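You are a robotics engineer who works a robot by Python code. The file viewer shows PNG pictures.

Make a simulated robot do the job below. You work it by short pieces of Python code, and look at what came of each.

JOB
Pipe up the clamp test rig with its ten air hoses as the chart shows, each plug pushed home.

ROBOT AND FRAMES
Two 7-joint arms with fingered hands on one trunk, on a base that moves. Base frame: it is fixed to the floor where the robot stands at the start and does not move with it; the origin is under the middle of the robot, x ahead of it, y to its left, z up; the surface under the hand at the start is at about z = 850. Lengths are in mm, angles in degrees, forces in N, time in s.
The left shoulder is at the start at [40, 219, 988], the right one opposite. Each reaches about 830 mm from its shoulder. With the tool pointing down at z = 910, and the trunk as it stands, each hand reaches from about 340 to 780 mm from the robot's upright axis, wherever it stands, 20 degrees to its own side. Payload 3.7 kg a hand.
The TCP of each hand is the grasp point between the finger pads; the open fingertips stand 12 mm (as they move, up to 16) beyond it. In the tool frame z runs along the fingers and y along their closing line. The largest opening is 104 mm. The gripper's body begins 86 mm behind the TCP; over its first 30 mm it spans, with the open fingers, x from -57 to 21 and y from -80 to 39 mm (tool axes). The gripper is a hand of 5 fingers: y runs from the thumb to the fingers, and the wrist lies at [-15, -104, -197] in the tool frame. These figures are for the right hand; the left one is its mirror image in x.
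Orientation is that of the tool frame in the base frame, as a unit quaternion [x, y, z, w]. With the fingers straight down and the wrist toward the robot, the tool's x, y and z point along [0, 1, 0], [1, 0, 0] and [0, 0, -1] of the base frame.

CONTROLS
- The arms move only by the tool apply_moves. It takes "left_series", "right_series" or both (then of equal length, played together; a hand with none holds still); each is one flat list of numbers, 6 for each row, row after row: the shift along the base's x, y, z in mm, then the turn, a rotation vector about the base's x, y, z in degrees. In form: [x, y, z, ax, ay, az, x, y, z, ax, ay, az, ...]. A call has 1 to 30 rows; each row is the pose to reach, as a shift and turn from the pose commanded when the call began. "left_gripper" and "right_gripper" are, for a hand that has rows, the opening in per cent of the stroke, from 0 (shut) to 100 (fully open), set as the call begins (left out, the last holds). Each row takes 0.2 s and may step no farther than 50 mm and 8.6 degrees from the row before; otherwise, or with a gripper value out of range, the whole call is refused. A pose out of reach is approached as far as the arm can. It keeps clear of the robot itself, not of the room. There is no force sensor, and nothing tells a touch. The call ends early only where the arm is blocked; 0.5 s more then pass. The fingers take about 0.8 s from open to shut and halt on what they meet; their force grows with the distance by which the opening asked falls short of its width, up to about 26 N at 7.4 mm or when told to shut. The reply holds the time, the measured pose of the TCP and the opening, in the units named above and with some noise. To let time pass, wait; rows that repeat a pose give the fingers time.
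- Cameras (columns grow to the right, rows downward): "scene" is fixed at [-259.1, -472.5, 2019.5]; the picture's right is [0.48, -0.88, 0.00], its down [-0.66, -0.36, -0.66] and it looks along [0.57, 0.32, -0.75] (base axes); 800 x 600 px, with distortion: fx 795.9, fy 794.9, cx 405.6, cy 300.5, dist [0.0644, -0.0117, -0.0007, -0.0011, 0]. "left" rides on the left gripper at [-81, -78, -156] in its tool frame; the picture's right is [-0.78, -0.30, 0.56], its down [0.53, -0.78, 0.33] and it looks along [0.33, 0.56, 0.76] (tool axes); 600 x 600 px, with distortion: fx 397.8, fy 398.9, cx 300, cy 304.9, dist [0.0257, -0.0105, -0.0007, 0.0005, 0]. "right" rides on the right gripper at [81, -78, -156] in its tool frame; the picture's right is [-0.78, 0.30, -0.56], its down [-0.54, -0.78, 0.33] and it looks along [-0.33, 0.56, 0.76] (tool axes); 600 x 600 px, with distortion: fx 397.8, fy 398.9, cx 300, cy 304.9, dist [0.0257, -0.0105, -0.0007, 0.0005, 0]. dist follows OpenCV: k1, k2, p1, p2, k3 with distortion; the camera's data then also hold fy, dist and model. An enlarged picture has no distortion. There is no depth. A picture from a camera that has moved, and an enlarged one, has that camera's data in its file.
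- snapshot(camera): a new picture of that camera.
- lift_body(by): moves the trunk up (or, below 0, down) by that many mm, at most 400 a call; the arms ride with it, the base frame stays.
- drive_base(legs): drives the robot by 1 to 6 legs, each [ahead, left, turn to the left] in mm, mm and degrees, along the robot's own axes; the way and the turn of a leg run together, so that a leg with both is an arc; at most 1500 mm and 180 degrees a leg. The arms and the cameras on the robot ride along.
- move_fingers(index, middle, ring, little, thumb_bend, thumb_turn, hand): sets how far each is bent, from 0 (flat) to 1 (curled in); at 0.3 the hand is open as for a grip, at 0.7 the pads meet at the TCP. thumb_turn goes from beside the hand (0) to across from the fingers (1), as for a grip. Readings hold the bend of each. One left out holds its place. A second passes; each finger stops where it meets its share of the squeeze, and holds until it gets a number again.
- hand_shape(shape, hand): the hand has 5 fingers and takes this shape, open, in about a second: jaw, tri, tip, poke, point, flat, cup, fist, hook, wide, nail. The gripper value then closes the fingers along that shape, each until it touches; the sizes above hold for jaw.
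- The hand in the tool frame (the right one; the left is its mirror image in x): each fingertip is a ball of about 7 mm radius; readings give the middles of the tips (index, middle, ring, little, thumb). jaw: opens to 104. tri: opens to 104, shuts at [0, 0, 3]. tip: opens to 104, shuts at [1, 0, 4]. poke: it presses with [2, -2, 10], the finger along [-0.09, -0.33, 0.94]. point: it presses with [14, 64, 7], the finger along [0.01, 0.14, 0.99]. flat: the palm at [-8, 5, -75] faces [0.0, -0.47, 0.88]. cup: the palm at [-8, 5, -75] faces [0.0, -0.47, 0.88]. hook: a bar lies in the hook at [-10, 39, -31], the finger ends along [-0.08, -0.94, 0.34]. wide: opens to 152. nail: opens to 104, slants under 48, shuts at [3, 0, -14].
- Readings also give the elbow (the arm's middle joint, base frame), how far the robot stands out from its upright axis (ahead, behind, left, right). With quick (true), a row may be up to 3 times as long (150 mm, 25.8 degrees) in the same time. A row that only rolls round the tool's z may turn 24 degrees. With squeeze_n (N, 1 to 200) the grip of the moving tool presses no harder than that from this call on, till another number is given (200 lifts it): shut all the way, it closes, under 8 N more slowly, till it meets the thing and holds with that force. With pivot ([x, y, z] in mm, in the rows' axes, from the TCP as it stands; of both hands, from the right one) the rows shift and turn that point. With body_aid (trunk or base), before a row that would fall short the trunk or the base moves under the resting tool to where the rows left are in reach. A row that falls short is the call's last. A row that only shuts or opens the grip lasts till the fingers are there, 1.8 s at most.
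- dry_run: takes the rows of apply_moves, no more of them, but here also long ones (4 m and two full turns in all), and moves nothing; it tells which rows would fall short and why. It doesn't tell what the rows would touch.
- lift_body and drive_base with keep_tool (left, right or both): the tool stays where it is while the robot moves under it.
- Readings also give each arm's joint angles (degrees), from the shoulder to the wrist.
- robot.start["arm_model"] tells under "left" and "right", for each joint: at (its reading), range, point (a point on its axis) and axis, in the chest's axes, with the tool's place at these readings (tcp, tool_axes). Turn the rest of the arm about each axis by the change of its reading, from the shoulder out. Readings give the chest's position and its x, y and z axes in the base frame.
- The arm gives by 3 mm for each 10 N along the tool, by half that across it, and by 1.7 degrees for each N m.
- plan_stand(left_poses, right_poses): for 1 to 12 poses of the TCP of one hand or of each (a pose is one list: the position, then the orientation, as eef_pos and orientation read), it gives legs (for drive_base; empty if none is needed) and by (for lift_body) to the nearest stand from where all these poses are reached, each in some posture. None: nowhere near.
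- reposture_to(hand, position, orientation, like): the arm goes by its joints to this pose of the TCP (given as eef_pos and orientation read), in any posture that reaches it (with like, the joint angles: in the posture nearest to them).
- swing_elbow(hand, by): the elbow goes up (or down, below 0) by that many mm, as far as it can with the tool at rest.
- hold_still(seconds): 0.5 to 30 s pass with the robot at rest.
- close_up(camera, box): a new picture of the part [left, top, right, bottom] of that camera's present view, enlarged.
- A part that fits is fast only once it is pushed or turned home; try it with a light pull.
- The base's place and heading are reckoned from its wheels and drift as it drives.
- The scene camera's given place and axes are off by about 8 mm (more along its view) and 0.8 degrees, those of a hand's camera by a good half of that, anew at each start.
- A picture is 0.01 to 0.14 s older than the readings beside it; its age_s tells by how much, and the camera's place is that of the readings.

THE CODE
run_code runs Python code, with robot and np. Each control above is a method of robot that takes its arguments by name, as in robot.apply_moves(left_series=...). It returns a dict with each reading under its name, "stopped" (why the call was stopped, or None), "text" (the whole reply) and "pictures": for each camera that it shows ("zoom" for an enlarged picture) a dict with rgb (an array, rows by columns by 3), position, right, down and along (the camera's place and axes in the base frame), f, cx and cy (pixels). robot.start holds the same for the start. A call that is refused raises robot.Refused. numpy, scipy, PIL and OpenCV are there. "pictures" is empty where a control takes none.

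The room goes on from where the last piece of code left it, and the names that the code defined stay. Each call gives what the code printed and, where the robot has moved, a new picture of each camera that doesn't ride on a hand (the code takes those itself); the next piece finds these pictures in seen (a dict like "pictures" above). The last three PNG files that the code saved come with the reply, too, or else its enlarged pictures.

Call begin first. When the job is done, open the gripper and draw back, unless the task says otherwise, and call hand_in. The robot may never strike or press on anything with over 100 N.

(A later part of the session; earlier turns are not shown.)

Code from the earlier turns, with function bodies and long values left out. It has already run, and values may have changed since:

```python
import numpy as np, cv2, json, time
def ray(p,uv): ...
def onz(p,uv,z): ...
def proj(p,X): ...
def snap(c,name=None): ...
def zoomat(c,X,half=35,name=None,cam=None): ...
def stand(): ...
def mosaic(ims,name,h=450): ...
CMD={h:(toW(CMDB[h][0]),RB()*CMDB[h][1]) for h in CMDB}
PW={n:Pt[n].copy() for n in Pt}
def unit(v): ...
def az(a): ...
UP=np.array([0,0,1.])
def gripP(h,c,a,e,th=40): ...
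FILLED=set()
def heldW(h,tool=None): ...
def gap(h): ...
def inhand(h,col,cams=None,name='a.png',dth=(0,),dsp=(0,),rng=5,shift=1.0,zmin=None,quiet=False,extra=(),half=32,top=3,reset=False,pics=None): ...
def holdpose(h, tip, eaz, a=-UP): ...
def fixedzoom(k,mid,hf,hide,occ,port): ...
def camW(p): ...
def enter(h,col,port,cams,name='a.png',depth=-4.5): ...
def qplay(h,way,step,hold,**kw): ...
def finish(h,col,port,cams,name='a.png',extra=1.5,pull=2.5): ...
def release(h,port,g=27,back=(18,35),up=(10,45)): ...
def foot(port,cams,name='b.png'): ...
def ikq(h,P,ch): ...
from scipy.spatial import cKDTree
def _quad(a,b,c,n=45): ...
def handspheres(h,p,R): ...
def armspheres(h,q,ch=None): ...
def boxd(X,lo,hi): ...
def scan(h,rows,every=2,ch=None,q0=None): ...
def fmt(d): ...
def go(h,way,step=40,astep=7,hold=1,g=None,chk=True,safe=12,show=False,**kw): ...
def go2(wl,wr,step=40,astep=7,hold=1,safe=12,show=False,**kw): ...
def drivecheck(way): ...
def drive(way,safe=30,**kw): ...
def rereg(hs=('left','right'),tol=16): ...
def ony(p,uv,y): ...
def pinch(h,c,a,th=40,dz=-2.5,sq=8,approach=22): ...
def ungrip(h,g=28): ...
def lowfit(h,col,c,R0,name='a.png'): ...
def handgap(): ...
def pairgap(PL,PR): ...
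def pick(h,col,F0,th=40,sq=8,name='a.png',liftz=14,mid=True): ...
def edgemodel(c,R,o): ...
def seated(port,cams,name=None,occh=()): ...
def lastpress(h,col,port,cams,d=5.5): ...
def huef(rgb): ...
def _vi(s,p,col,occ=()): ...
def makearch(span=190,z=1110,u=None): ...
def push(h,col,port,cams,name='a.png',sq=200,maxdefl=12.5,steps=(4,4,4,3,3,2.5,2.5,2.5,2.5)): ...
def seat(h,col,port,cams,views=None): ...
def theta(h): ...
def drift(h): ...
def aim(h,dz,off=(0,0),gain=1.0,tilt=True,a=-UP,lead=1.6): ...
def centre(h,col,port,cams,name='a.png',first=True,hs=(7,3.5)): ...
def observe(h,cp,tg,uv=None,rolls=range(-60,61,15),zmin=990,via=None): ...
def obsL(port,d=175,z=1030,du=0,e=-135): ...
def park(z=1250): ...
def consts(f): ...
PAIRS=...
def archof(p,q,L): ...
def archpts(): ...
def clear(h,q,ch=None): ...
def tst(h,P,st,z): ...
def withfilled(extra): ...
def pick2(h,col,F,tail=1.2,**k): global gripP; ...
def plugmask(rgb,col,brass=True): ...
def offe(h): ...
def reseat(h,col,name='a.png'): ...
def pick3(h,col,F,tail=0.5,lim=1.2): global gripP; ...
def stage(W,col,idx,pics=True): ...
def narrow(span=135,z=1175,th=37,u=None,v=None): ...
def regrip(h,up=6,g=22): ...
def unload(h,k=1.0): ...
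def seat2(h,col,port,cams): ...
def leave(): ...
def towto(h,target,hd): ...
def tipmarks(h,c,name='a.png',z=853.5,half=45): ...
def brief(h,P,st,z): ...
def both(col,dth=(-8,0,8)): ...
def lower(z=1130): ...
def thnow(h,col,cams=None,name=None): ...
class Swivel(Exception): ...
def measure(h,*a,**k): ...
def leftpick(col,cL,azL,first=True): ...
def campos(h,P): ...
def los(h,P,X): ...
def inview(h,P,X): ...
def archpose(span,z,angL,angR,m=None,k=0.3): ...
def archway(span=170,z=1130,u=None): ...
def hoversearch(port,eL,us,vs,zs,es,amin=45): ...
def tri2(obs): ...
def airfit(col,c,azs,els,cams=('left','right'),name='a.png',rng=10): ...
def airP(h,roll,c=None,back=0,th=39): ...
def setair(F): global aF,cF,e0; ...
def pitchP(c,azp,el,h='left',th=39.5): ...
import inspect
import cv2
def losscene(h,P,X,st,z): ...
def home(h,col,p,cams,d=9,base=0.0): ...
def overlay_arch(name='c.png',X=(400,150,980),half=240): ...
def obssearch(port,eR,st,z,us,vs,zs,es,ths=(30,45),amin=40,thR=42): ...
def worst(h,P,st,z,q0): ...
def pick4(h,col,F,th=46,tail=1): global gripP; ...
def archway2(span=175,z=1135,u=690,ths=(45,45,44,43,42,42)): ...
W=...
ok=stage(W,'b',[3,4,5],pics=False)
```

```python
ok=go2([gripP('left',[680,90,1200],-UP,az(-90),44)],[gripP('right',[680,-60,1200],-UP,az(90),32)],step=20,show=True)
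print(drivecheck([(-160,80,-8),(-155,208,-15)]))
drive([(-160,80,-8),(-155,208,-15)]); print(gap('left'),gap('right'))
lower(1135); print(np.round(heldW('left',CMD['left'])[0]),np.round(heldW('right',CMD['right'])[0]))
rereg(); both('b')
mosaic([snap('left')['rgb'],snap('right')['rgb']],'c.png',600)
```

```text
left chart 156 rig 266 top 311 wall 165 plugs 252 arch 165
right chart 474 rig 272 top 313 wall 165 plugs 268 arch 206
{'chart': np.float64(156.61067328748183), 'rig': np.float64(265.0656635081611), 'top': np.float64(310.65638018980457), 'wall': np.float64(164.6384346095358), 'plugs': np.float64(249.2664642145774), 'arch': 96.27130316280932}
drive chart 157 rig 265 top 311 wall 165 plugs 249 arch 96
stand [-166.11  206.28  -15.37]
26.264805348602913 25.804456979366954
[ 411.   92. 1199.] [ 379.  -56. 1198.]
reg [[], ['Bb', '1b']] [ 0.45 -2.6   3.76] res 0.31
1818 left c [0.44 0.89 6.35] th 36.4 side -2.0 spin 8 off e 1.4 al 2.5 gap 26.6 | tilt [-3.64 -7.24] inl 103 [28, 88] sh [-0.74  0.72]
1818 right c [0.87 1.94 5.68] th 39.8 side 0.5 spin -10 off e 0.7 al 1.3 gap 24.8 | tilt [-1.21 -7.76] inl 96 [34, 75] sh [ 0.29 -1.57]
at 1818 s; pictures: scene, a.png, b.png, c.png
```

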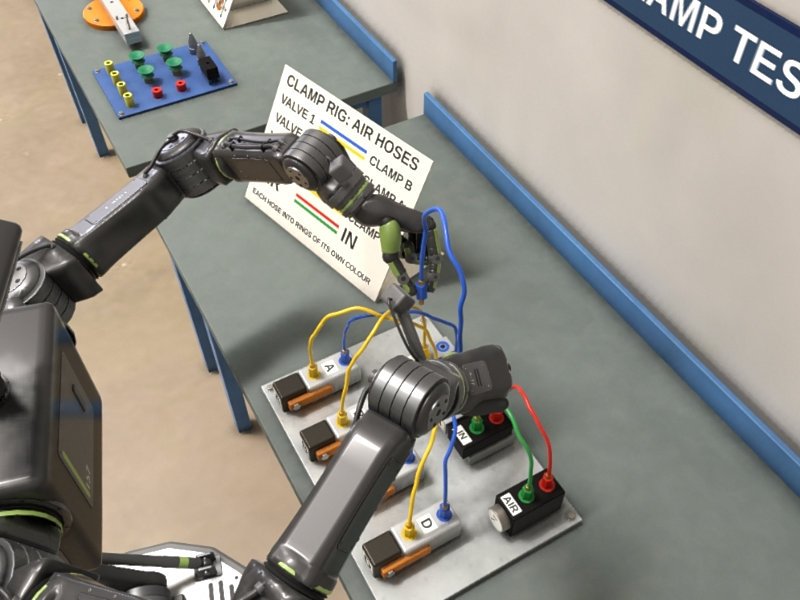

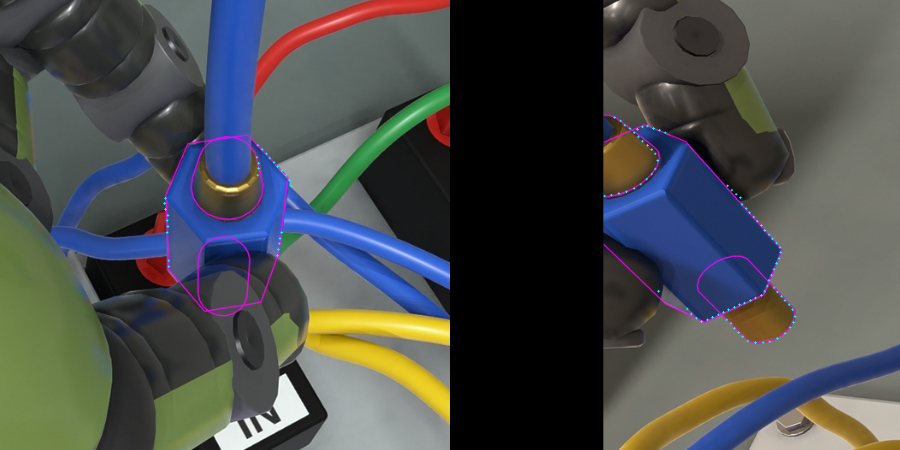

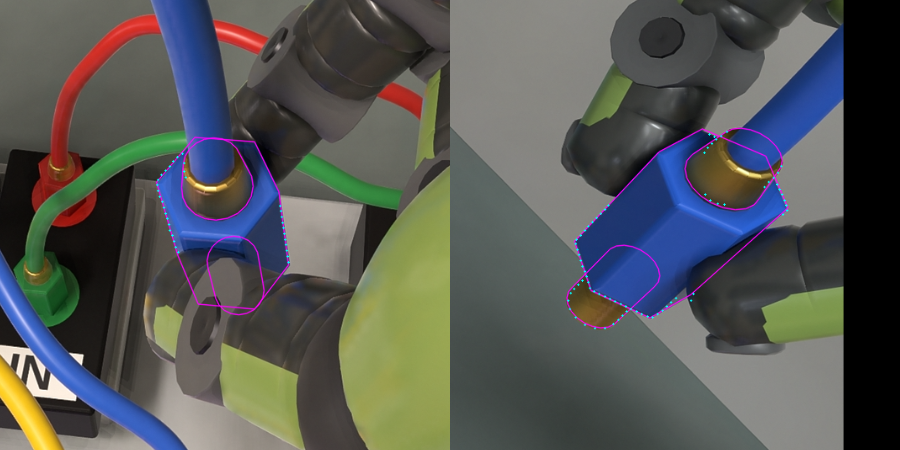

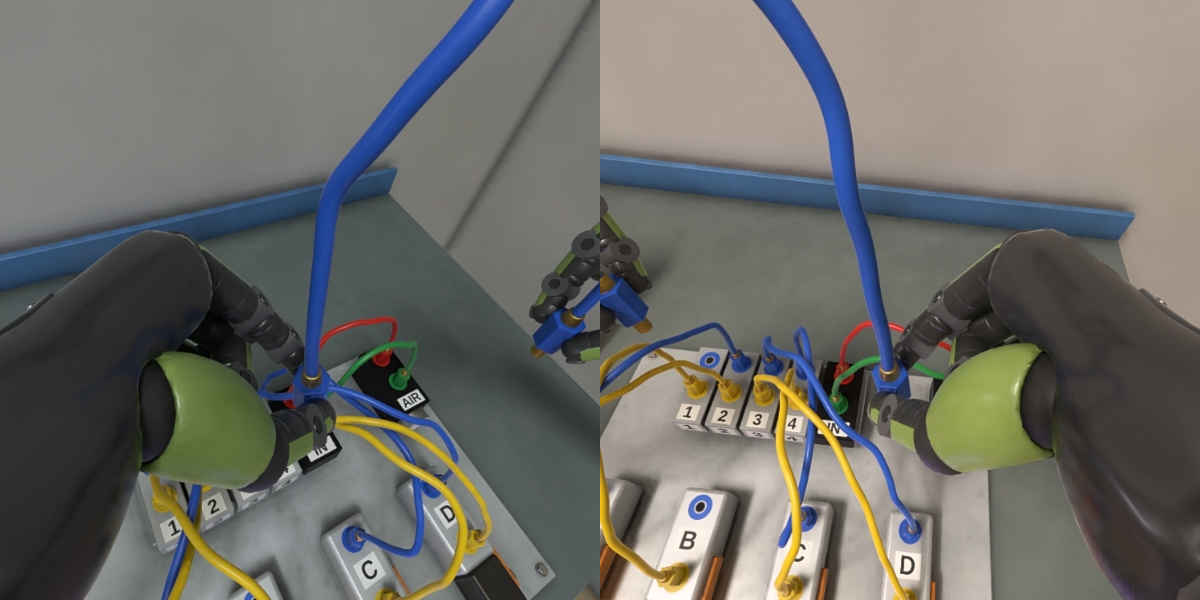

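```python
ZL=snap('left'); ZR=snap('right')
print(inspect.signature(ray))
def dens(P,n=12):
    P=np.array(P,float); return np.vstack([np.linspace(a,b,n,endpoint=False) for a,b in zip(P[:-1],P[1:])]+[P[-1:]])
def rayd(Z,uv):
    a=onz(Z,uv,800.); o=np.array(Z['position']); return o,unit(a-o)
def tripoly(Z1,P1,Z2,P2):
    out=[]; R2=[rayd(Z2,q) for q in dens(P2)]
    for p_ in P1:
        o1,d1=rayd(Z1,p_); best=[]
        for o2,d2 in R2:
            A=np.array([d1,-d2]).T; t=np.linalg.lstsq(A,o2-o1,rcond=None)[0]; X1=o1+t[0]*d1; X2=o2+t[1]*d2; best.append((np.linalg.norm(X1-X2),(X1+X2)/2))
        e=np.array([b[0] for b in best]); idx=[i for i in range(len(e)) if e[i]<2.5 and e[i]<=e[max(i-1,0)] and e[i]<=e[min(i+1,len(e)-1)]]
        print('  ',p_,[np.round(best[i][1]).astype(int).tolist() for i in idx])
print('Cb'); tripoly(ZL,[(358,537),(385,547),(405,554),(417,547),(421,520),(420,490),(412,460),(395,435),(370,415),(340,398)],ZR,[(206,515),(195,530),(183,543),(187,528),(200,500),(208,460),(211,430),(207,380),(200,330)])
print('Cy'); tripoly(ZL,[(420,593),(445,578),(460,550),(462,520),(452,497),(430,478),(400,462),(370,437),(340,426)],ZR,[(190,583),(192,560),(198,530),(195,495),(185,465),(180,430),(185,400),(192,370)])
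ims=[]
for Z in (ZL,ZR):
    im=np.ascontiguousarray(Z['rgb']).copy()
    for x in archpts():
        q=np.ravel(proj(Z,x))
        if np.all(np.abs(q)<3000): cv2.circle(im,(int(q[0]),int(q[1])),1,(255,0,255),-1)
    ims.append(im[280:])
mosaic(ims,'c.png',520)
```

```text
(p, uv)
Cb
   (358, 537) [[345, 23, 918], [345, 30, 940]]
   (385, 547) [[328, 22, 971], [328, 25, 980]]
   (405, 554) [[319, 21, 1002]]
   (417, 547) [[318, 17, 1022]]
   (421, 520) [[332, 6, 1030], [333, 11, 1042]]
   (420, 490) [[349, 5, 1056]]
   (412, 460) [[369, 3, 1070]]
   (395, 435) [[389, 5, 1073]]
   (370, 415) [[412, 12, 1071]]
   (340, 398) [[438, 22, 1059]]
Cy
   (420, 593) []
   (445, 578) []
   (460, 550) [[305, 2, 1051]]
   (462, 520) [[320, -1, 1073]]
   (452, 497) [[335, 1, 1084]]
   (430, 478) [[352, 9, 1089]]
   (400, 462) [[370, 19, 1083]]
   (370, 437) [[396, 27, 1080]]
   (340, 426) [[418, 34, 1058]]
at 1818 s; pictures: c.png
```

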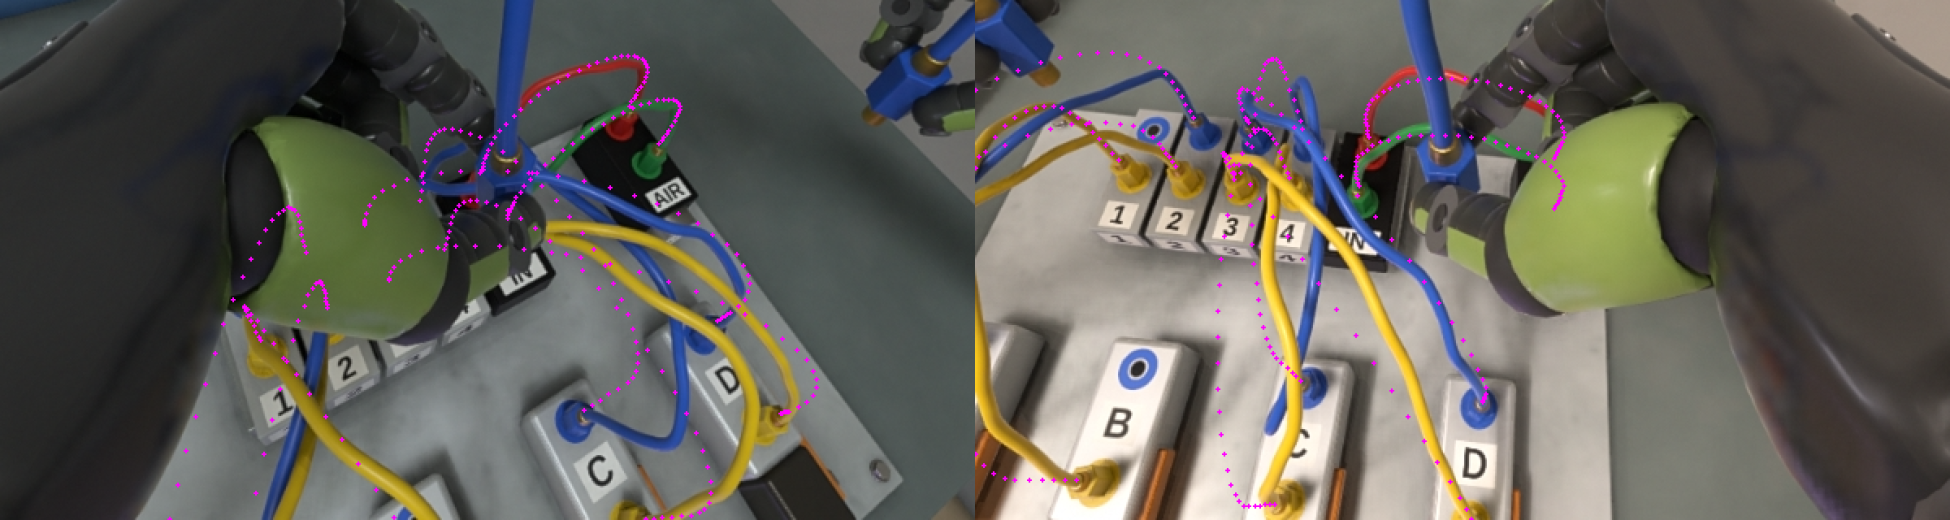

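```python
REAL={'4b':dens([(347,23,935),(328,23,975),(319,21,1002),(318,17,1022),(333,9,1040),(349,5,1056),(369,3,1070),(389,5,1073),(412,12,1071),(438,22,1059),(480,45,1020),(505,58,950)],4),
      '4y':dens([(287,23,935),(283,18,985),(290,8,1025),(305,2,1051),(320,-1,1073),(335,1,1084),(352,9,1089),(370,19,1083),(396,27,1080),(418,34,1058),(460,55,1000),(467,58,950)],4)}
def archpts(): return np.vstack([REAL.get(x[0],None) if x[0] in REAL else dens(archof(*x)[12:],2).tolist()+archof(*x)[:12].tolist() for x in PAIRS if x[0] in FILLED and x[1] in FILLED])
def handclear(h,P):
    Xs,r=handspheres(h,*P); out=[]
    for k in ('1y','4y','4b','3y'):
        A=REAL[k] if k in REAL else archof(*[x for x in PAIRS if x[0]==k][0])
        out.append('%s %d'%(k,round((cKDTree(A).query(Xs)[0]-r).min()-3)))
    return ' '.join(out)
for e in (55,65,75,85,95):
    for th in (28,36,44):
        P=gripP('right',PW['Bb']+[0,0,15],-UP,az(e),th); print(e,th,handclear('right',P),'|',brief('right',P,stand(),1135))
```

```text
55 28 1y -13 4y 33 4b 20 3y 81 | r e0 m29 a-14 c278 r11 p10 t98 w523
55 36 1y -10 4y 24 4b 17 3y 86 | r e0 m19 a-10 c278 r11 p8 t88 w527
55 44 1y -9 4y 17 4b 17 3y 91 | r e0 m9 a-9 c279 r10 p5 t77 w529
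65 28 1y -7 4y 30 4b 19 3y 74 | r e0 m28 a-7 c279 r11 p10 t98 w516
65 36 1y -3 4y 17 4b 13 3y 78 | r e0 m20 a-3 c279 r11 p7 t88 w519
65 44 1y 1 4y 7 4b 10 3y 83 | r e0 m12 a1 c280 r10 p5 t77 w522
75 28 1y 1 4y 23 4b 14 3y 69 | r e0 m31 a1 c276 r11 p10 t98 w510
75 36 1y 7 4y 9 4b 6 3y 72 | r e0 m26 a6 c276 r11 p8 t88 w512
75 44 1y 11 4y -2 4b 2 3y 73 | r e0 m23 a-2 c277 r10 p5 t77 w514
85 28 1y 10 4y 14 4b 7 3y 65 | r e0 m38 a7 c273 r11 p11 t98 w505
85 36 1y 16 4y -4 4b -4 3y 56 | r e0 m38 a-4 c273 r11 p11 t88 w505
85 44 1y 18 4y -20 4b -9 3y 42 | r e0 m39 a-20 c274 r10 p7 t77 w506
95 28 1y 19 4y 4 4b 2 3y 46 | r e0 m48 a2 c270 r11 p15 t98 w499
95 36 1y 22 4y -12 4b -13 3y 28 | r e0 m49 a-13 c270 r11 p16 t88 w498
95 44 1y 24 4y -24 4b -20 3y 11 | r e0 m50 a-24 c271 r10 p7 t77 w498
at 1818 s; pictures: none, as the robot has not moved
```

```python
tree=cKDTree(archpts())
def hc(h,P,c):
    Xs,r=handspheres(h,*P); pl=np.array([c+[0,0,dz] for dz in (-25,-12,0,12)]); return min((tree.query(Xs)[0]-r).min(),(tree.query(pl)[0]-[5,9,9,9]).min())-3
for z in (930,950,970,990,1010,1030,1060,1090,1120):
    best=[]
    for du in range(-40,31,10):
        for dv in range(-70,11,5):
            for e in (64,70,76,82):
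                c=PW['Bb']*[1,1,0]+[du,dv,z]; P=gripP('right',c,-UP,az(e),36); best.append((round(hc('right',P,c)-0.1*np.hypot(du,dv),1),round(hc('right',P,c)),du,dv,e))
    best.sort(reverse=True); print(z,best[:4])
print('left')
for z in (960,980,1000,1030,1060,1100):
    best=[]
    for du in range(-10,41,10):
        for dv in range(0,61,10):
            c=PW['1b']*[1,1,0]+[du,dv,z]; P=gripP('left',c,-UP,az(-118),37); best.append((round(min(hc('left',P,c),40)-0.2*np.hypot(du,dv),1),round(hc('left',P,c)),du,dv))
    best.sort(reverse=True); print(z,best[:3])
```

```text
930 [(np.float64(14.3), 17, 30, 10, 70), (np.float64(12.2), 15, 30, 5, 64), (np.float64(11.2), 14, 30, 0, 64), (np.float64(9.9), 12, 20, 5, 70)]
950 [(np.float64(13.5), 17, 30, 10, 76), (np.float64(13.1), 16, 30, 5, 70), (np.float64(12.1), 15, 30, 0, 64), (np.float64(11.4), 14, 20, 10, 76)]
970 [(np.float64(15.6), 19, 30, 10, 82), (np.float64(14.6), 18, 30, 0, 70), (np.float64(14.4), 17, 20, 10, 82), (np.float64(14.2), 17, 30, 5, 76)]
990 [(np.float64(16.4), 19, 30, 0, 76), (np.float64(15.6), 19, 30, 10, 82), (np.float64(15.4), 18, 30, 5, 82), (np.float64(15.3), 18, 30, -5, 70)]
1010 [(np.float64(14.6), 16, 10, 0, 82), (np.float64(14.5), 17, 20, -5, 76), (np.float64(14.1), 16, 20, 0, 82), (np.float64(14.1), 15, 10, -5, 76)]
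1030 [(np.float64(11.8), 14, -10, -15, 76), (np.float64(11.5), 13, 10, -10, 76), (np.float64(11.1), 12, 0, -10, 82), (np.float64(11.0), 13, 20, -10, 64)]
1060 [(np.float64(15.3), 20, -40, -30, 64), (np.float64(12.4), 17, -40, -25, 70), (np.float64(12.4), 17, -40, -25, 64), (np.float64(12.1), 17, -40, -35, 64)]
1090 [(np.float64(29.1), 35, -40, -40, 64), (np.float64(27.1), 32, -30, -35, 64), (np.float64(26.8), 32, -40, -35, 70), (np.float64(26.8), 32, -40, -35, 64)]
1120 [(np.float64(45.8), 52, -40, -45, 64), (np.float64(45.6), 52, -40, -50, 64), (np.float64(43.3), 49, -40, -45, 70), (np.float64(43.1), 50, -40, -55, 64)]
left
960 [(np.float64(34.3), 42, 20, 20), (np.float64(33.7), 46, 30, 10), (np.float64(33.7), 41, 10, 30)]
980 [(np.float64(34.3), 42, 20, 20), (np.float64(33.7), 46, 30, 10), (np.float64(33.7), 42, 10, 30)]
1000 [(np.float64(34.3), 42, 20, 20), (np.float64(33.7), 46, 30, 10), (np.float64(33.7), 42, 10, 30)]
1030 [(np.float64(35.5), 41, 20, 10), (np.float64(34.3), 46, 20, 20), (np.float64(33.9), 38, 10, 20)]
1060 [(np.float64(35.5), 43, 10, 20), (np.float64(35.5), 41, 20, 10), (np.float64(34.3), 49, 20, 20)]
1100 [(np.float64(37.2), 41, 10, 10), (np.float64(36.0), 43, 20, 0), (np.float64(36.0), 41, 0, 20)]
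at 1818 s; pictures: none, as the robot has not moved
```

```python
p='1b'; eL=-118
WL=[gripP('left',[470,165,1190],-UP,az(-112),40),holdpose('left',[520,200,1125],eL),holdpose('left',[522,200,1010],eL),holdpose('left',PW[p]+[4,6,38],eL)]
WR=[gripP('right',[345,30,1195],-UP,az(72),36),gripP('right',[322,96,1160],-UP,az(68),35),gripP('right',[327,104,1095],-UP,az(70),34),gripP('right',[334,112,1062],-UP,az(74),33)]
for a,b in zip(WL,WR): print(round(pairgap(a,b)),brief('left',a,stand(),1135),'|',brief('right',b,stand(),1135))
ok=go2(WL[:3],WR[:3],step=22,astep=5,show=True); print(ok,gap('left'),gap('right'))
if ok:
    rereg(); inhand('left','b',['left','scene'],dth=(-8,0,8),dsp=(-10,0,10),shift=2,name='a.png'); inhand('right','b',['right'],dth=(-8,0,8),dsp=(-10,0,10),shift=2,name='b.png')
    mosaic([zoomat(k,PW[p]+[-40,-20,70],130)['rgb'] for k in ('left','right','scene')],'c.png',480)
```

```text
162 l e0 m42 a95 c219 r270 p239 t258 w361 | r e0 m47 a100 c460 r286 p256 t348 w517
193 l e0 m39 a85 c156 r232 p205 t252 w307 | r e0 m39 a82 c408 r252 p223 t331 w542
193 l e0 m48 a47 c104 r118 p95 t181 w305 | r e0 m35 a32 c373 r187 p158 t267 w536
169 l e0 m55 a21 c92 r60 p36 t148 w317 | r e0 m37 a11 c350 r154 p126 t235 w526
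left chart 104 rig 118 top 194 wall 305 plugs 95 arch 47
right chart 373 rig 187 top 267 wall 487 plugs 158 arch 32
True 26.46507132051603 24.793144213673262
reg [['1b'], ['Bb', '1b']] [0.17 1.57 0.67] res 0.47
1822 left c [-0.69 -0.1   5.57] th 36.0 side -1.9 spin 12 off e 1.8 al 1.1 gap 26.5 | tilt [-0.11 -0.25] inl 97 [42, 74] sh [-1.13 -0.82]
1822 right c [1.02 2.12 2.99] th 43.0 side -2.7 spin 4 off e -0.9 al -0.9 gap 24.8 | tilt [-5.68 -7.49] inl 27 [35] sh []
at 1822 s; pictures: scene, a.png, b.png, c.png
```

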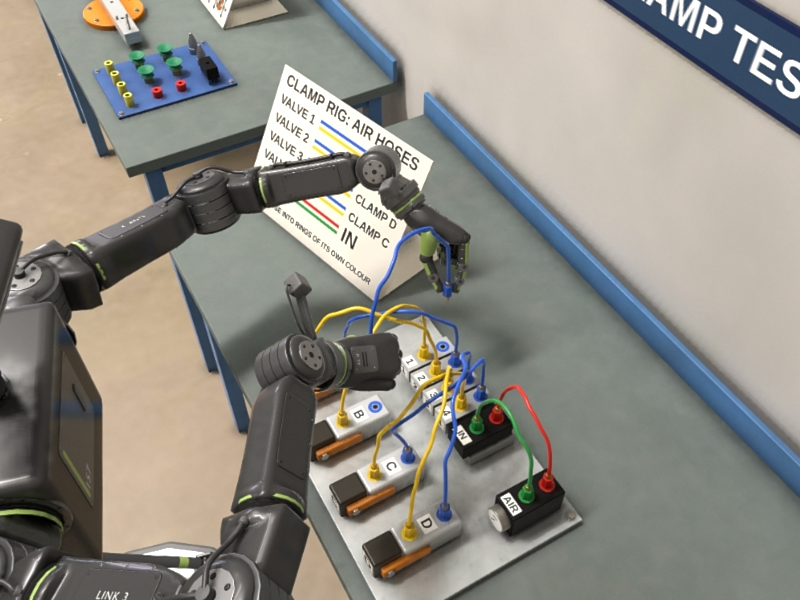

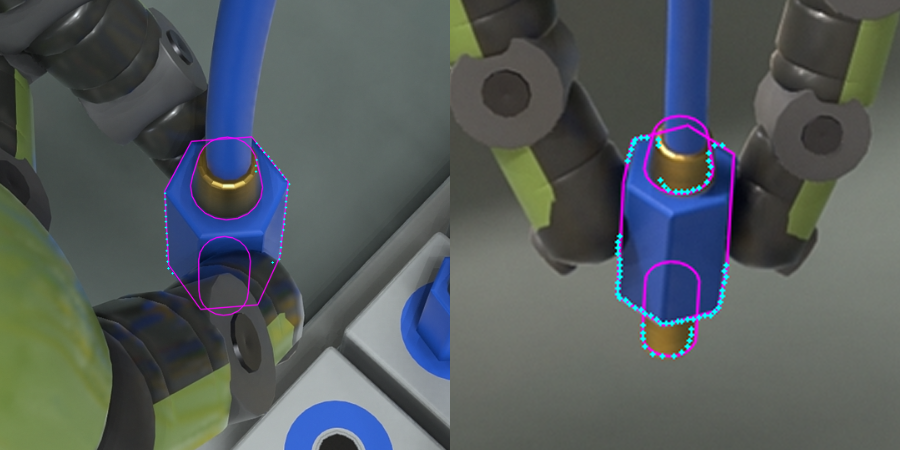

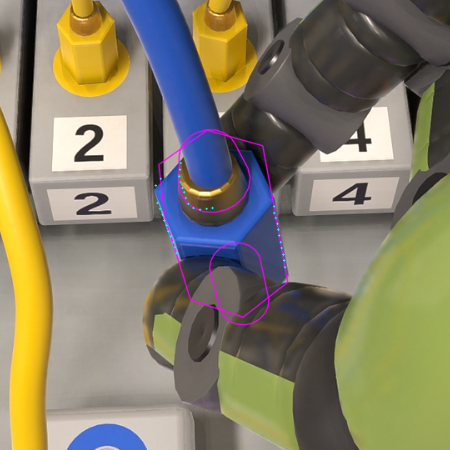

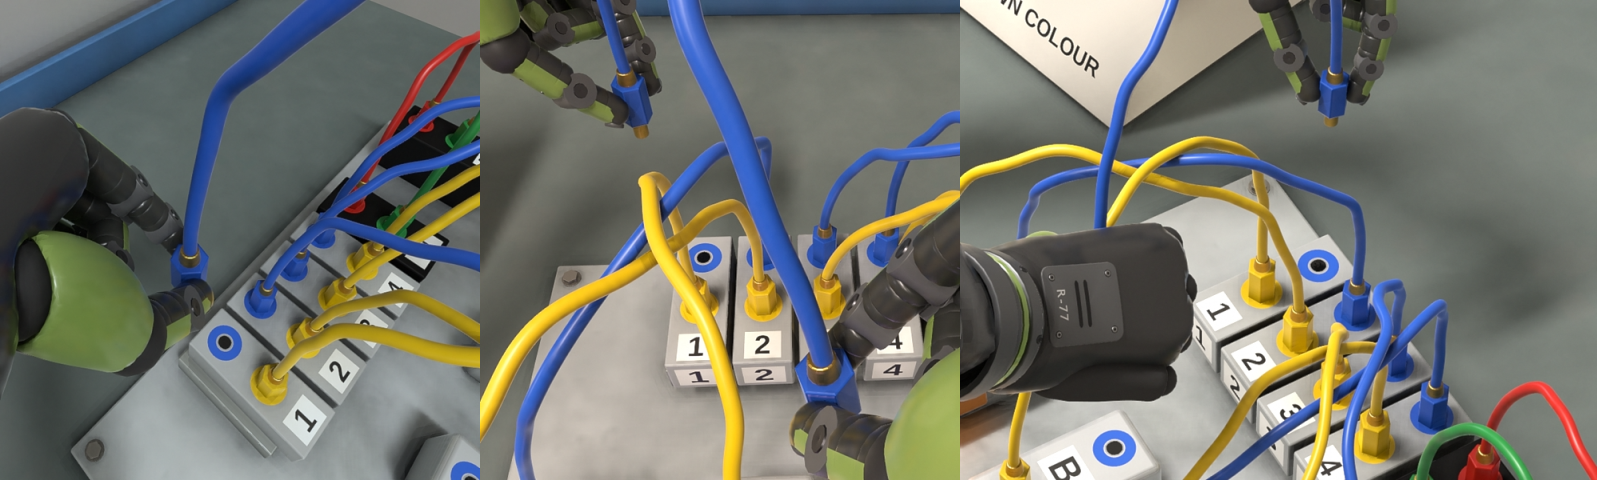

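```python
cams=['left','scene','right']
ok=go2([holdpose('left',PW[p]+[4,6,35],eL)],[gripP('right',[330,107,1075],-UP,az(72),31)],step=14,astep=5,show=True); print(ok,gap('left'),gap('right'))
M=measure('left','b',p,cams,dth=(-8,-4,0,4,8),dsp=(-10,0,10),top=3,rng=6,name='b.png')
r=centre('left','b',p,cams,first=False,hs=(12,5,3.0)); print(r,offe('left'))
```

```text
left chart 91 rig 56 top 146 wall 306 plugs 33 arch 22
right chart 361 rig 167 top 251 wall 530 plugs 138 arch 20
True 24.965175745425864 24.793144213673262
1824 l 1b tip [ 1.54  3.94 34.75] tilt [-3.8 -1.7] | c [-0.05  0.53  5.8 ] th 33.0 side -4.6 spin 12 gap 25.0 inl 102 [37, 67, 24] sh [-0.3 -0.2 -0.2  0. ] rg [(405, 20), (186, 86), (334, 65)] defl [-1.6 -1.4  0.2]
1825 l 1b tip [ 2.15 -0.43 12.35] tilt [ 0.1 -0. ] | c [0.06 0.49 6.08] th 32.7 side -4.4 spin 11 gap 25.0 inl 126 [35, 61, 55] sh [-0.4 -0.1 -0.2  0. ] rg [(361, 13), (190, 69), (295, 52)] defl [ 0.6 -1.8  0.7]
1826 l 1b tip [-0.26  0.38  4.89] tilt [-0.3 -0.1] | c [0.24 0.71 6.38] th 32.3 side -4.6 spin 11 gap 25.0 inl 84 [35, 38, 37] sh [-0.2 -0.1 -0.1 -0.1] rg [(308, 8), (175, 53), (275, 41)] defl [ 0.2 -1.2  1. ]
1827 l 1b tip [-0.61 -0.11  2.78] tilt [-1.6 -0.2] | c [0.22 1.04 6.35] th 31.3 side -5.7 spin 13 gap 25.0 inl 80 [38, 39, 36] sh [ 0.1 -0.2  0.1 -0.2] rg [(301, 6), (177, 54), (279, 40)] defl [ 0.  -1.   0.6]
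True (0.810276330274094, 2.440197940086459)
at 1827 s; pictures: scene, b.png, a.png
```

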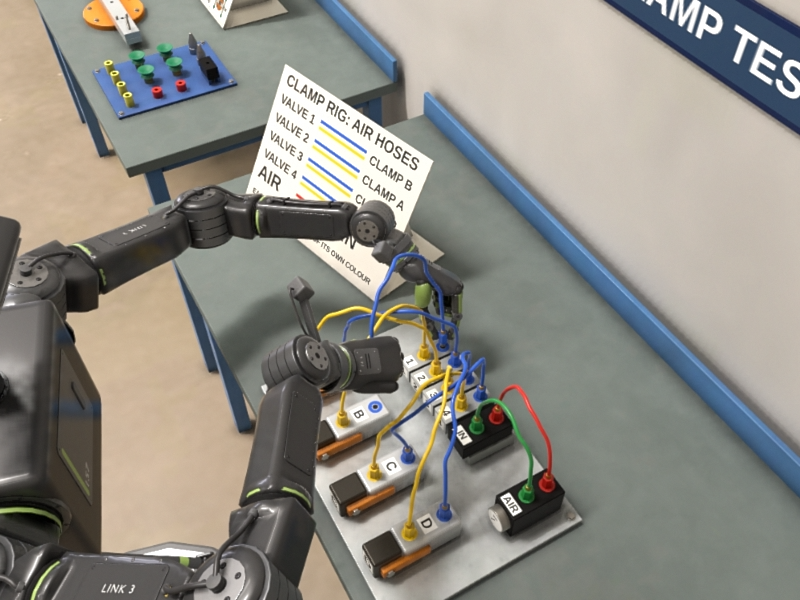

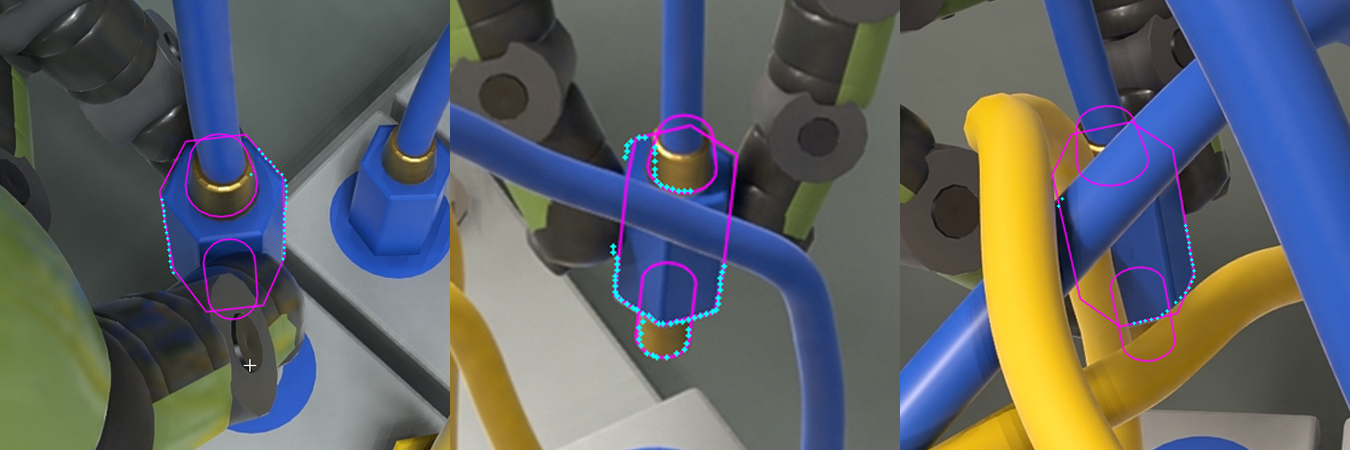

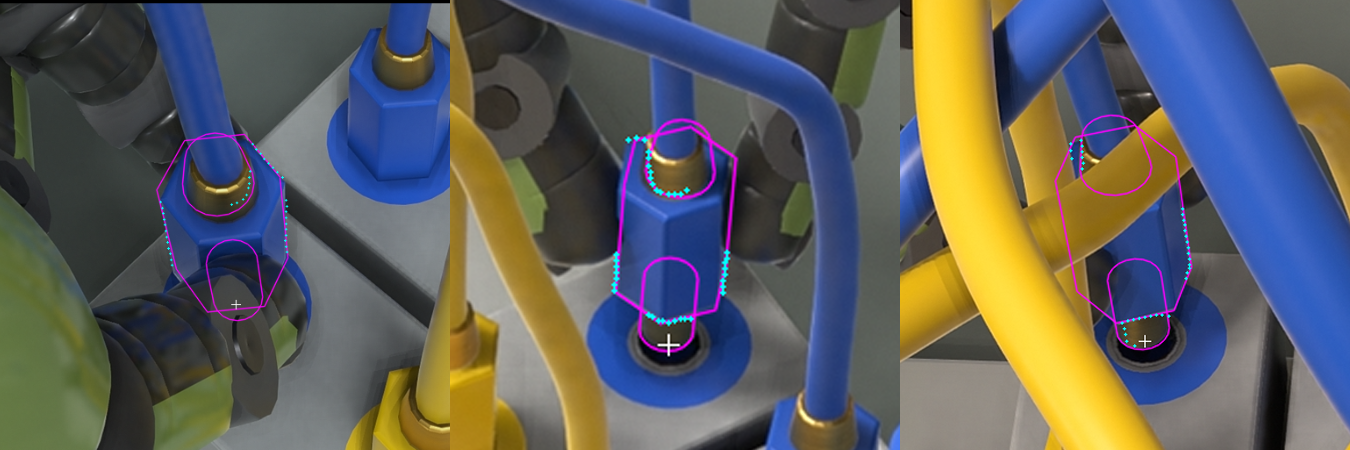

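```python
r=seat2('left','b',p,cams); print(r,gap('left'),gap('right'))
```

```text
1828 l 1b tip [-1.01 -0.52 -1.98] tilt [-3.1 -2.4] | c [-0.54  0.65  5.88] th 28.7 side -6.2 spin 10 gap 25.0 inl 61 [28, 38, 27] sh [ 0.2 -0.   0.  -0.1] rg [(324, 8), (160, 36), (282, 22)] defl [ 0.1 -0.8  2.3]
entered True
1830 l 1b tip [-0.12  0.02 -6.37] tilt [-1.1  0.4] | c [-0.99  0.63  5.64] th 32.1 side -5.8 spin 4 gap 23.3 inl 44 [25, 25, 12] sh [ 0.   0.5 -0.2 -0.3] rg [(318, 5), (149, 24), (272, 7)] defl [ 0.5 -1.2  1.6]
1831 l 1b tip [-0.04  0.04 -7.08] tilt [-0.2  0.6] | c [-1.22  0.9   5.33] th 32.9 side -5.3 spin 6 gap 21.8 inl 41 [24, 16, 13] sh [-0.2  0.5 -0.4 -0.4] rg [(303, 1), (148, 25), (267, 8)] defl [ 1.  -1.1  4.4]
1832 l 1b tip [-0.06  0.14 -7.8 ] tilt [-0.3  1.4] | c [-1.28  1.03  4.64] th 33.5 side -6.0 spin 3 gap 21.8 inl 27 [28, 17, 7] sh [-0.2  0.2  0.4  0. ] rg [(310, 7), (149, 24), (288, 16)] defl [ 1.6 -1.6  7.1]
1833 l 1b tip [-0.01  0.13 -8.62] tilt [0.  1.2] | c [-1.28  1.29  4.8 ] th 33.7 side -5.8 spin 9 gap 21.8 inl 27 [22, 15, 4] sh [-0.2  0.4 -0.4  0.1] rg [(302, 5), (143, 19), (263, 10)] defl [ 1.9 -1.6  9.4]
1834 l 1b tip [ -0.02   0.3  -13.06] tilt [-0.1  1.6] | c [-0.74  1.42  5.18] th 33.9 side -6.1 spin 7 gap 23.5 inl 34 [18, 16, 14] sh [-0.2  0.7 -1.  -0.1] rg [(292, 3), (130, 6), (268, 11)] defl [ 2.2 -1.9  8.5]
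pushed True
1835 l 1b tip [ -0.16   0.3  -13.27] tilt [-0.8  1.6] | c [-0.69  1.53  5.29] th 33.6 side -6.6 spin 8 gap 23.5 inl 33 [18, 15, 13] sh [-0.   0.6 -0.9 -0.2] rg [(290, 4), (131, 5), (277, 11)] defl [ 2.2 -1.8  9.4]
1837 l 1b tip [  0.05  -0.35 -11.38] tilt [ 0.4 -2.1] | c [0.17 1.06 5.26] th 30.7 side -3.1 spin 13 gap 23.7 inl 27 [14, 17, 11] sh [ 0.1  0.2 -0.  -0.4] rg [(316, 13), (144, 16), (260, 11)] defl [-0.2 -1.   0.3]
   depth pressed -13.27 pulled -11.38
holds True
1838 l 1b tip [ -0.19   0.13 -12.71] tilt [-1.   0.7] | c [0.53 1.02 5.28] th 32.6 side -6.3 spin 14 gap 22.4 inl 25 [15, 20, 7] sh [ 0.2  0.5 -1.1  0.2] rg [(307, 8), (141, 15), (273, 13)] defl [ 1.5 -1.2  7.7]
True 21.910956163526958 24.790925759236984
at 1840 s; pictures: scene, a.png, b.png
```

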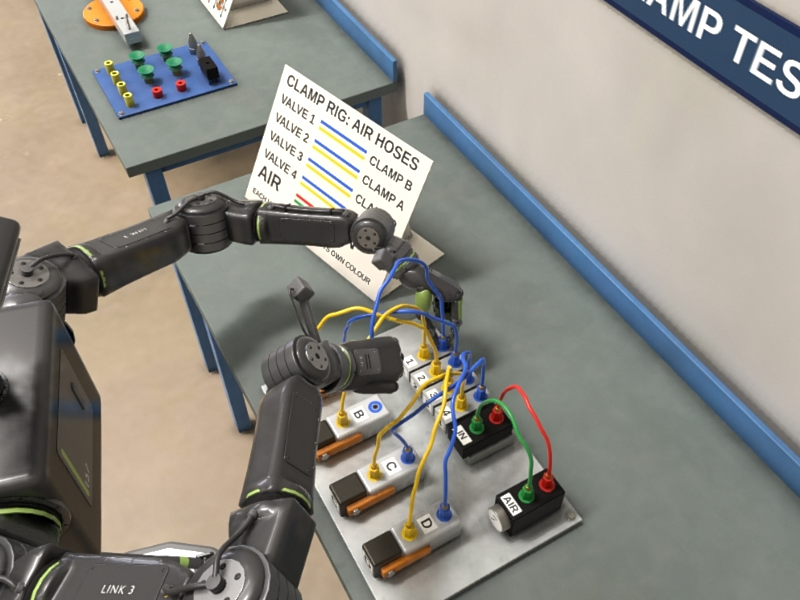

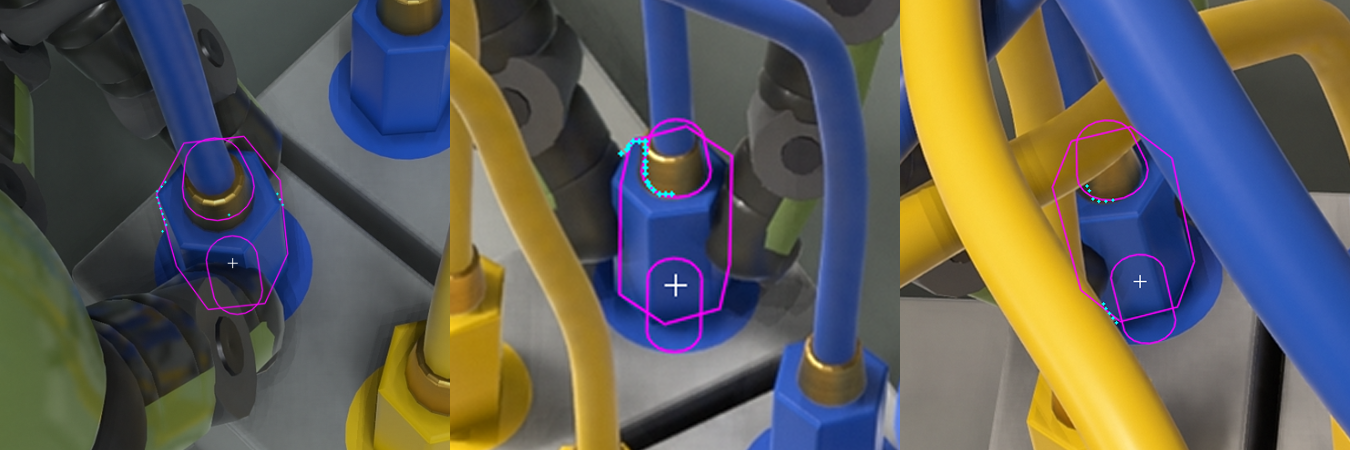

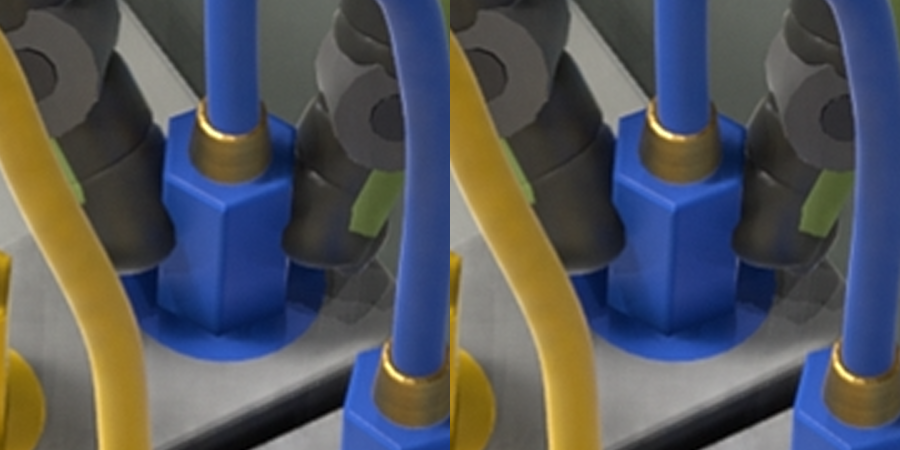

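```python
release('left',p,g=24,back=(18,40),up=(10,50))
_=seated(p,['left','right','scene'],'a.png',occh=['left','right'])
inhand('right','b',['right'],dth=(-8,0,8),dsp=(-20,-10,0),shift=2,name='b.png')
for t in obssearch('Bb',77,stand(),1135,range(400,620,30),range(200,360,30),(980,1010,1050,1100),(-100,-115,-130,-145,-160),thR=38): print('  ',t)
```

```text
1b gap under body -0.41 mm tilt [ 0.  -0.4] score 0.66 ['left', 'right', 'scene']
1844 right c [1.81 1.81 0.93] th 46.3 side -2.7 spin -2 off e -1.9 al -3.1 gap 24.8 | tilt [ -7.33 -13.52] inl 38 [48] sh []
   (30, 20, 60, 460, 260, 980, -130, 45, 62, 156, (509, 381), 336, 39, 55)
   (30, 20, 60, 430, 260, 980, -145, 45, 56, 134, (435, 321), 337, 27, 47)
   (22, 24, 62, 430, 320, 980, -130, 45, 104, 190, (490, 310), 372, 38, 45)
   (23, 24, 62, 430, 350, 980, -160, 30, 117, 208, (412, 185), 389, 18, 47)
   (23, 23, 59, 430, 290, 980, -130, 45, 82, 164, (481, 333), 350, 40, 59)
   (25, 23, 60, 430, 320, 980, -160, 30, 98, 181, (416, 208), 367, 20, 54)
   (30, 18, 60, 490, 260, 1010, -130, 45, 71, 184, (524, 420), 367, 34, 48)
   (25, 20, 57, 460, 260, 980, -115, 45, 67, 155, (539, 441), 325, 56, 62)
at 1844 s; pictures: scene, a.png, b.png
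```

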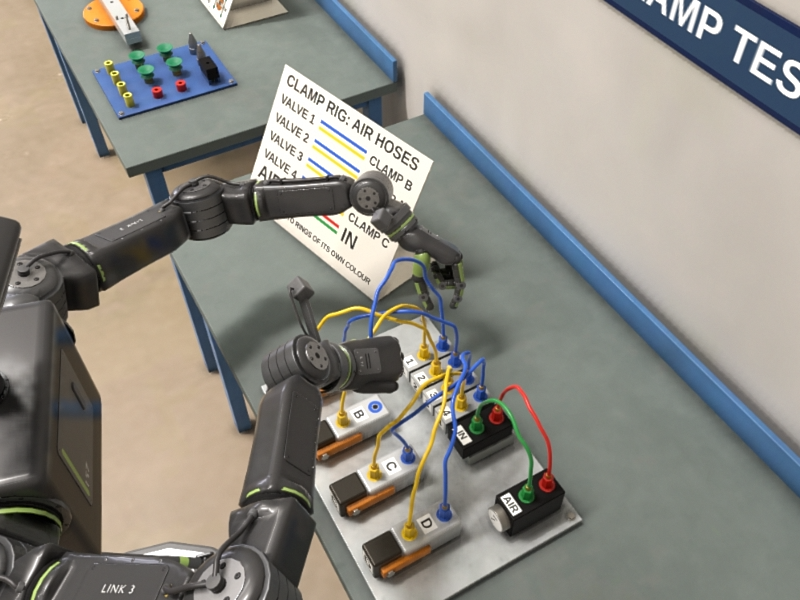

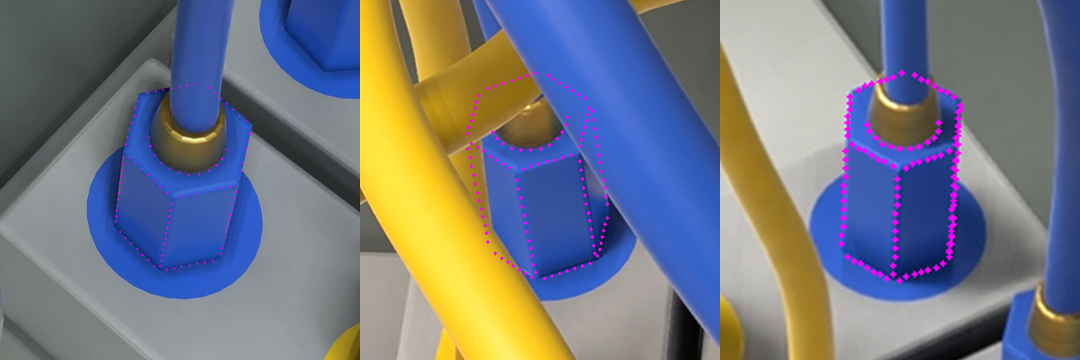

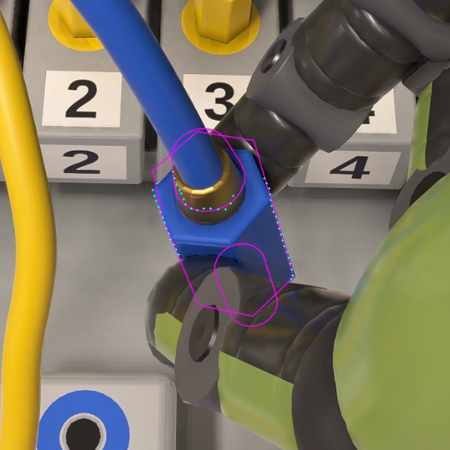

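```python
p='Bb'; cams=['right','left']
ok=go('left',[gripP('left',[500,250,990],-UP,az(-122),38),gripP('left',[460,262,985],-UP,az(-128),44)],show=True); print(ok)
B=PW[p]*[1,1,0]
Wy=[gripP('right',B+[-5,-15,1035],-UP,az(77),32),gripP('right',B+[8,-4,1005],-UP,az(79),32),gripP('right',B+[8,0,980],-UP,az(78),32)]
for P in Wy: print(handclear('right',P))
ok=go('right',Wy,step=14,astep=5,show=True,safe=-5,hold=4); print(ok,gap('right'))
inhand('right','b',['right','left'],dth=(-8,0,8),dsp=(-20,-10,0),shift=2,name='b.png')
mosaic([zoomat(k,PW[p]+[0,0,70],130)['rgb'] for k in ('right','left','scene')],'c.png',480)
```

```text
left chart 57 rig 70 top 143 wall 314 plugs 52 arch 61
True
1y 14 4y 12 4b 21 3y 24
1y 14 4y 24 4b 22 3y 28
1y 9 4y 25 4b 21 3y 40
right chart 292 rig 72 top 155 wall 500 plugs 57 arch 8
True 24.790925759236984
1848 right c [-0.17  2.04  3.61] th 40.8 side -0.8 spin -8 off e -1.3 al 0.0 gap 24.8 | tilt [-2.61 -8.57] inl 71 [15, 77] sh [ 1.69 -2.39]
at 1848 s; pictures: scene, b.png, c.png
```

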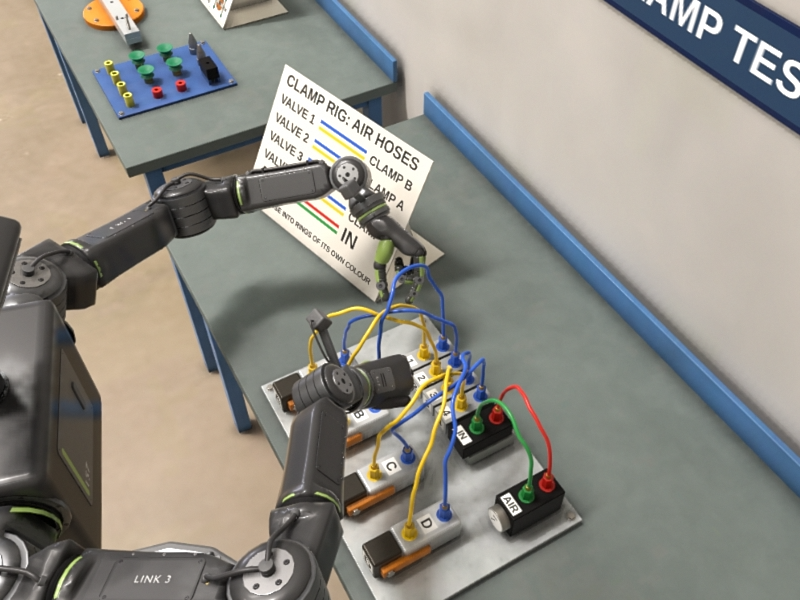

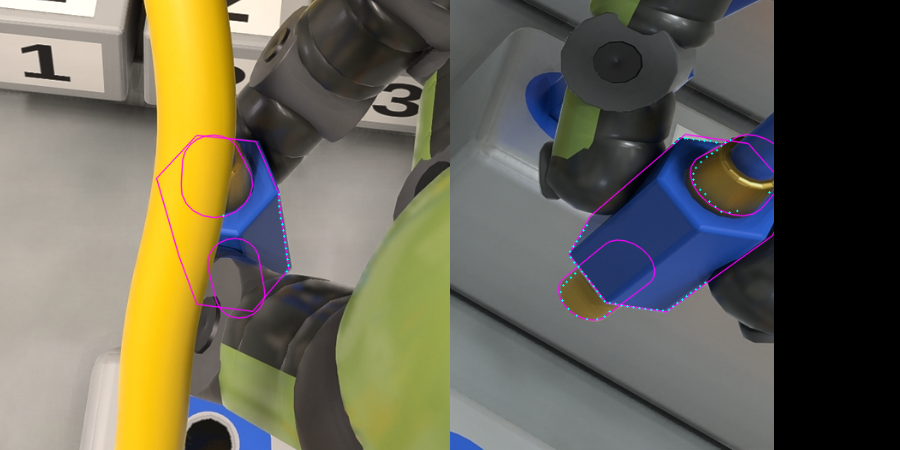

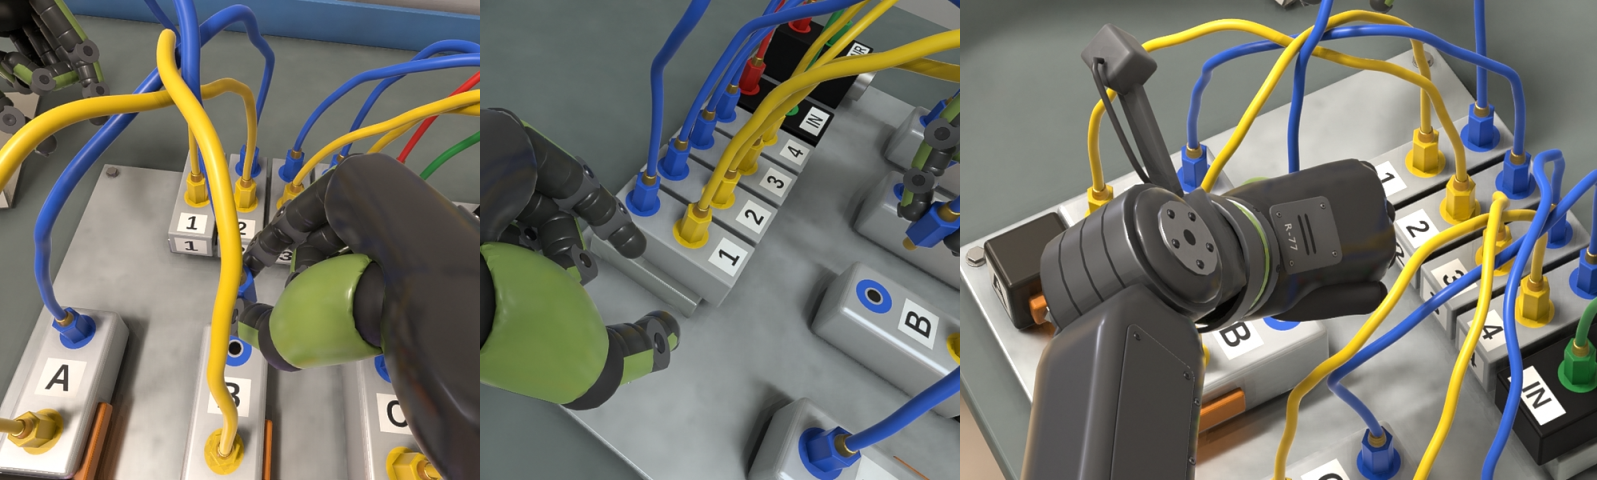

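```python
P=holdpose('right',PW[p]+[1,0,30],79); print(handclear('right',P),handclear('right',holdpose('right',PW[p]+[0,0,-12],79)))
ok=go('right',[P],step=12,astep=4,show=True,safe=-8,hold=2); print(ok,gap('right'))
M=measure('right','b',p,cams,dth=(-8,-4,0,4,8),dsp=(-10,0,10),top=3,rng=6)
mosaic([zoomat(k,PW[p]+[0,0,60],110)['rgb'] for k in ('right','left','scene')],'c.png',480)
```

```text
1y 12 4y 8 4b 4 3y 56 1y 12 4y -2 4b 2 3y 68
right chart 288 rig 50 top 121 wall 505 plugs 35 arch 4
True 24.790925759236984
1849 r Bb tip [ 2.92  0.71 29.66] tilt [-0.5 -0.1] | c [-0.34  2.18  6.29] th 40.8 side -1.4 spin -7 gap 24.8 inl 104 [37, 92] sh [ 0.1 -0.6] rg [(183, 0), (503, 90)] defl [ 1.7 -0.8  1.8]
at 1849 s; pictures: scene, a.png, c.png
```

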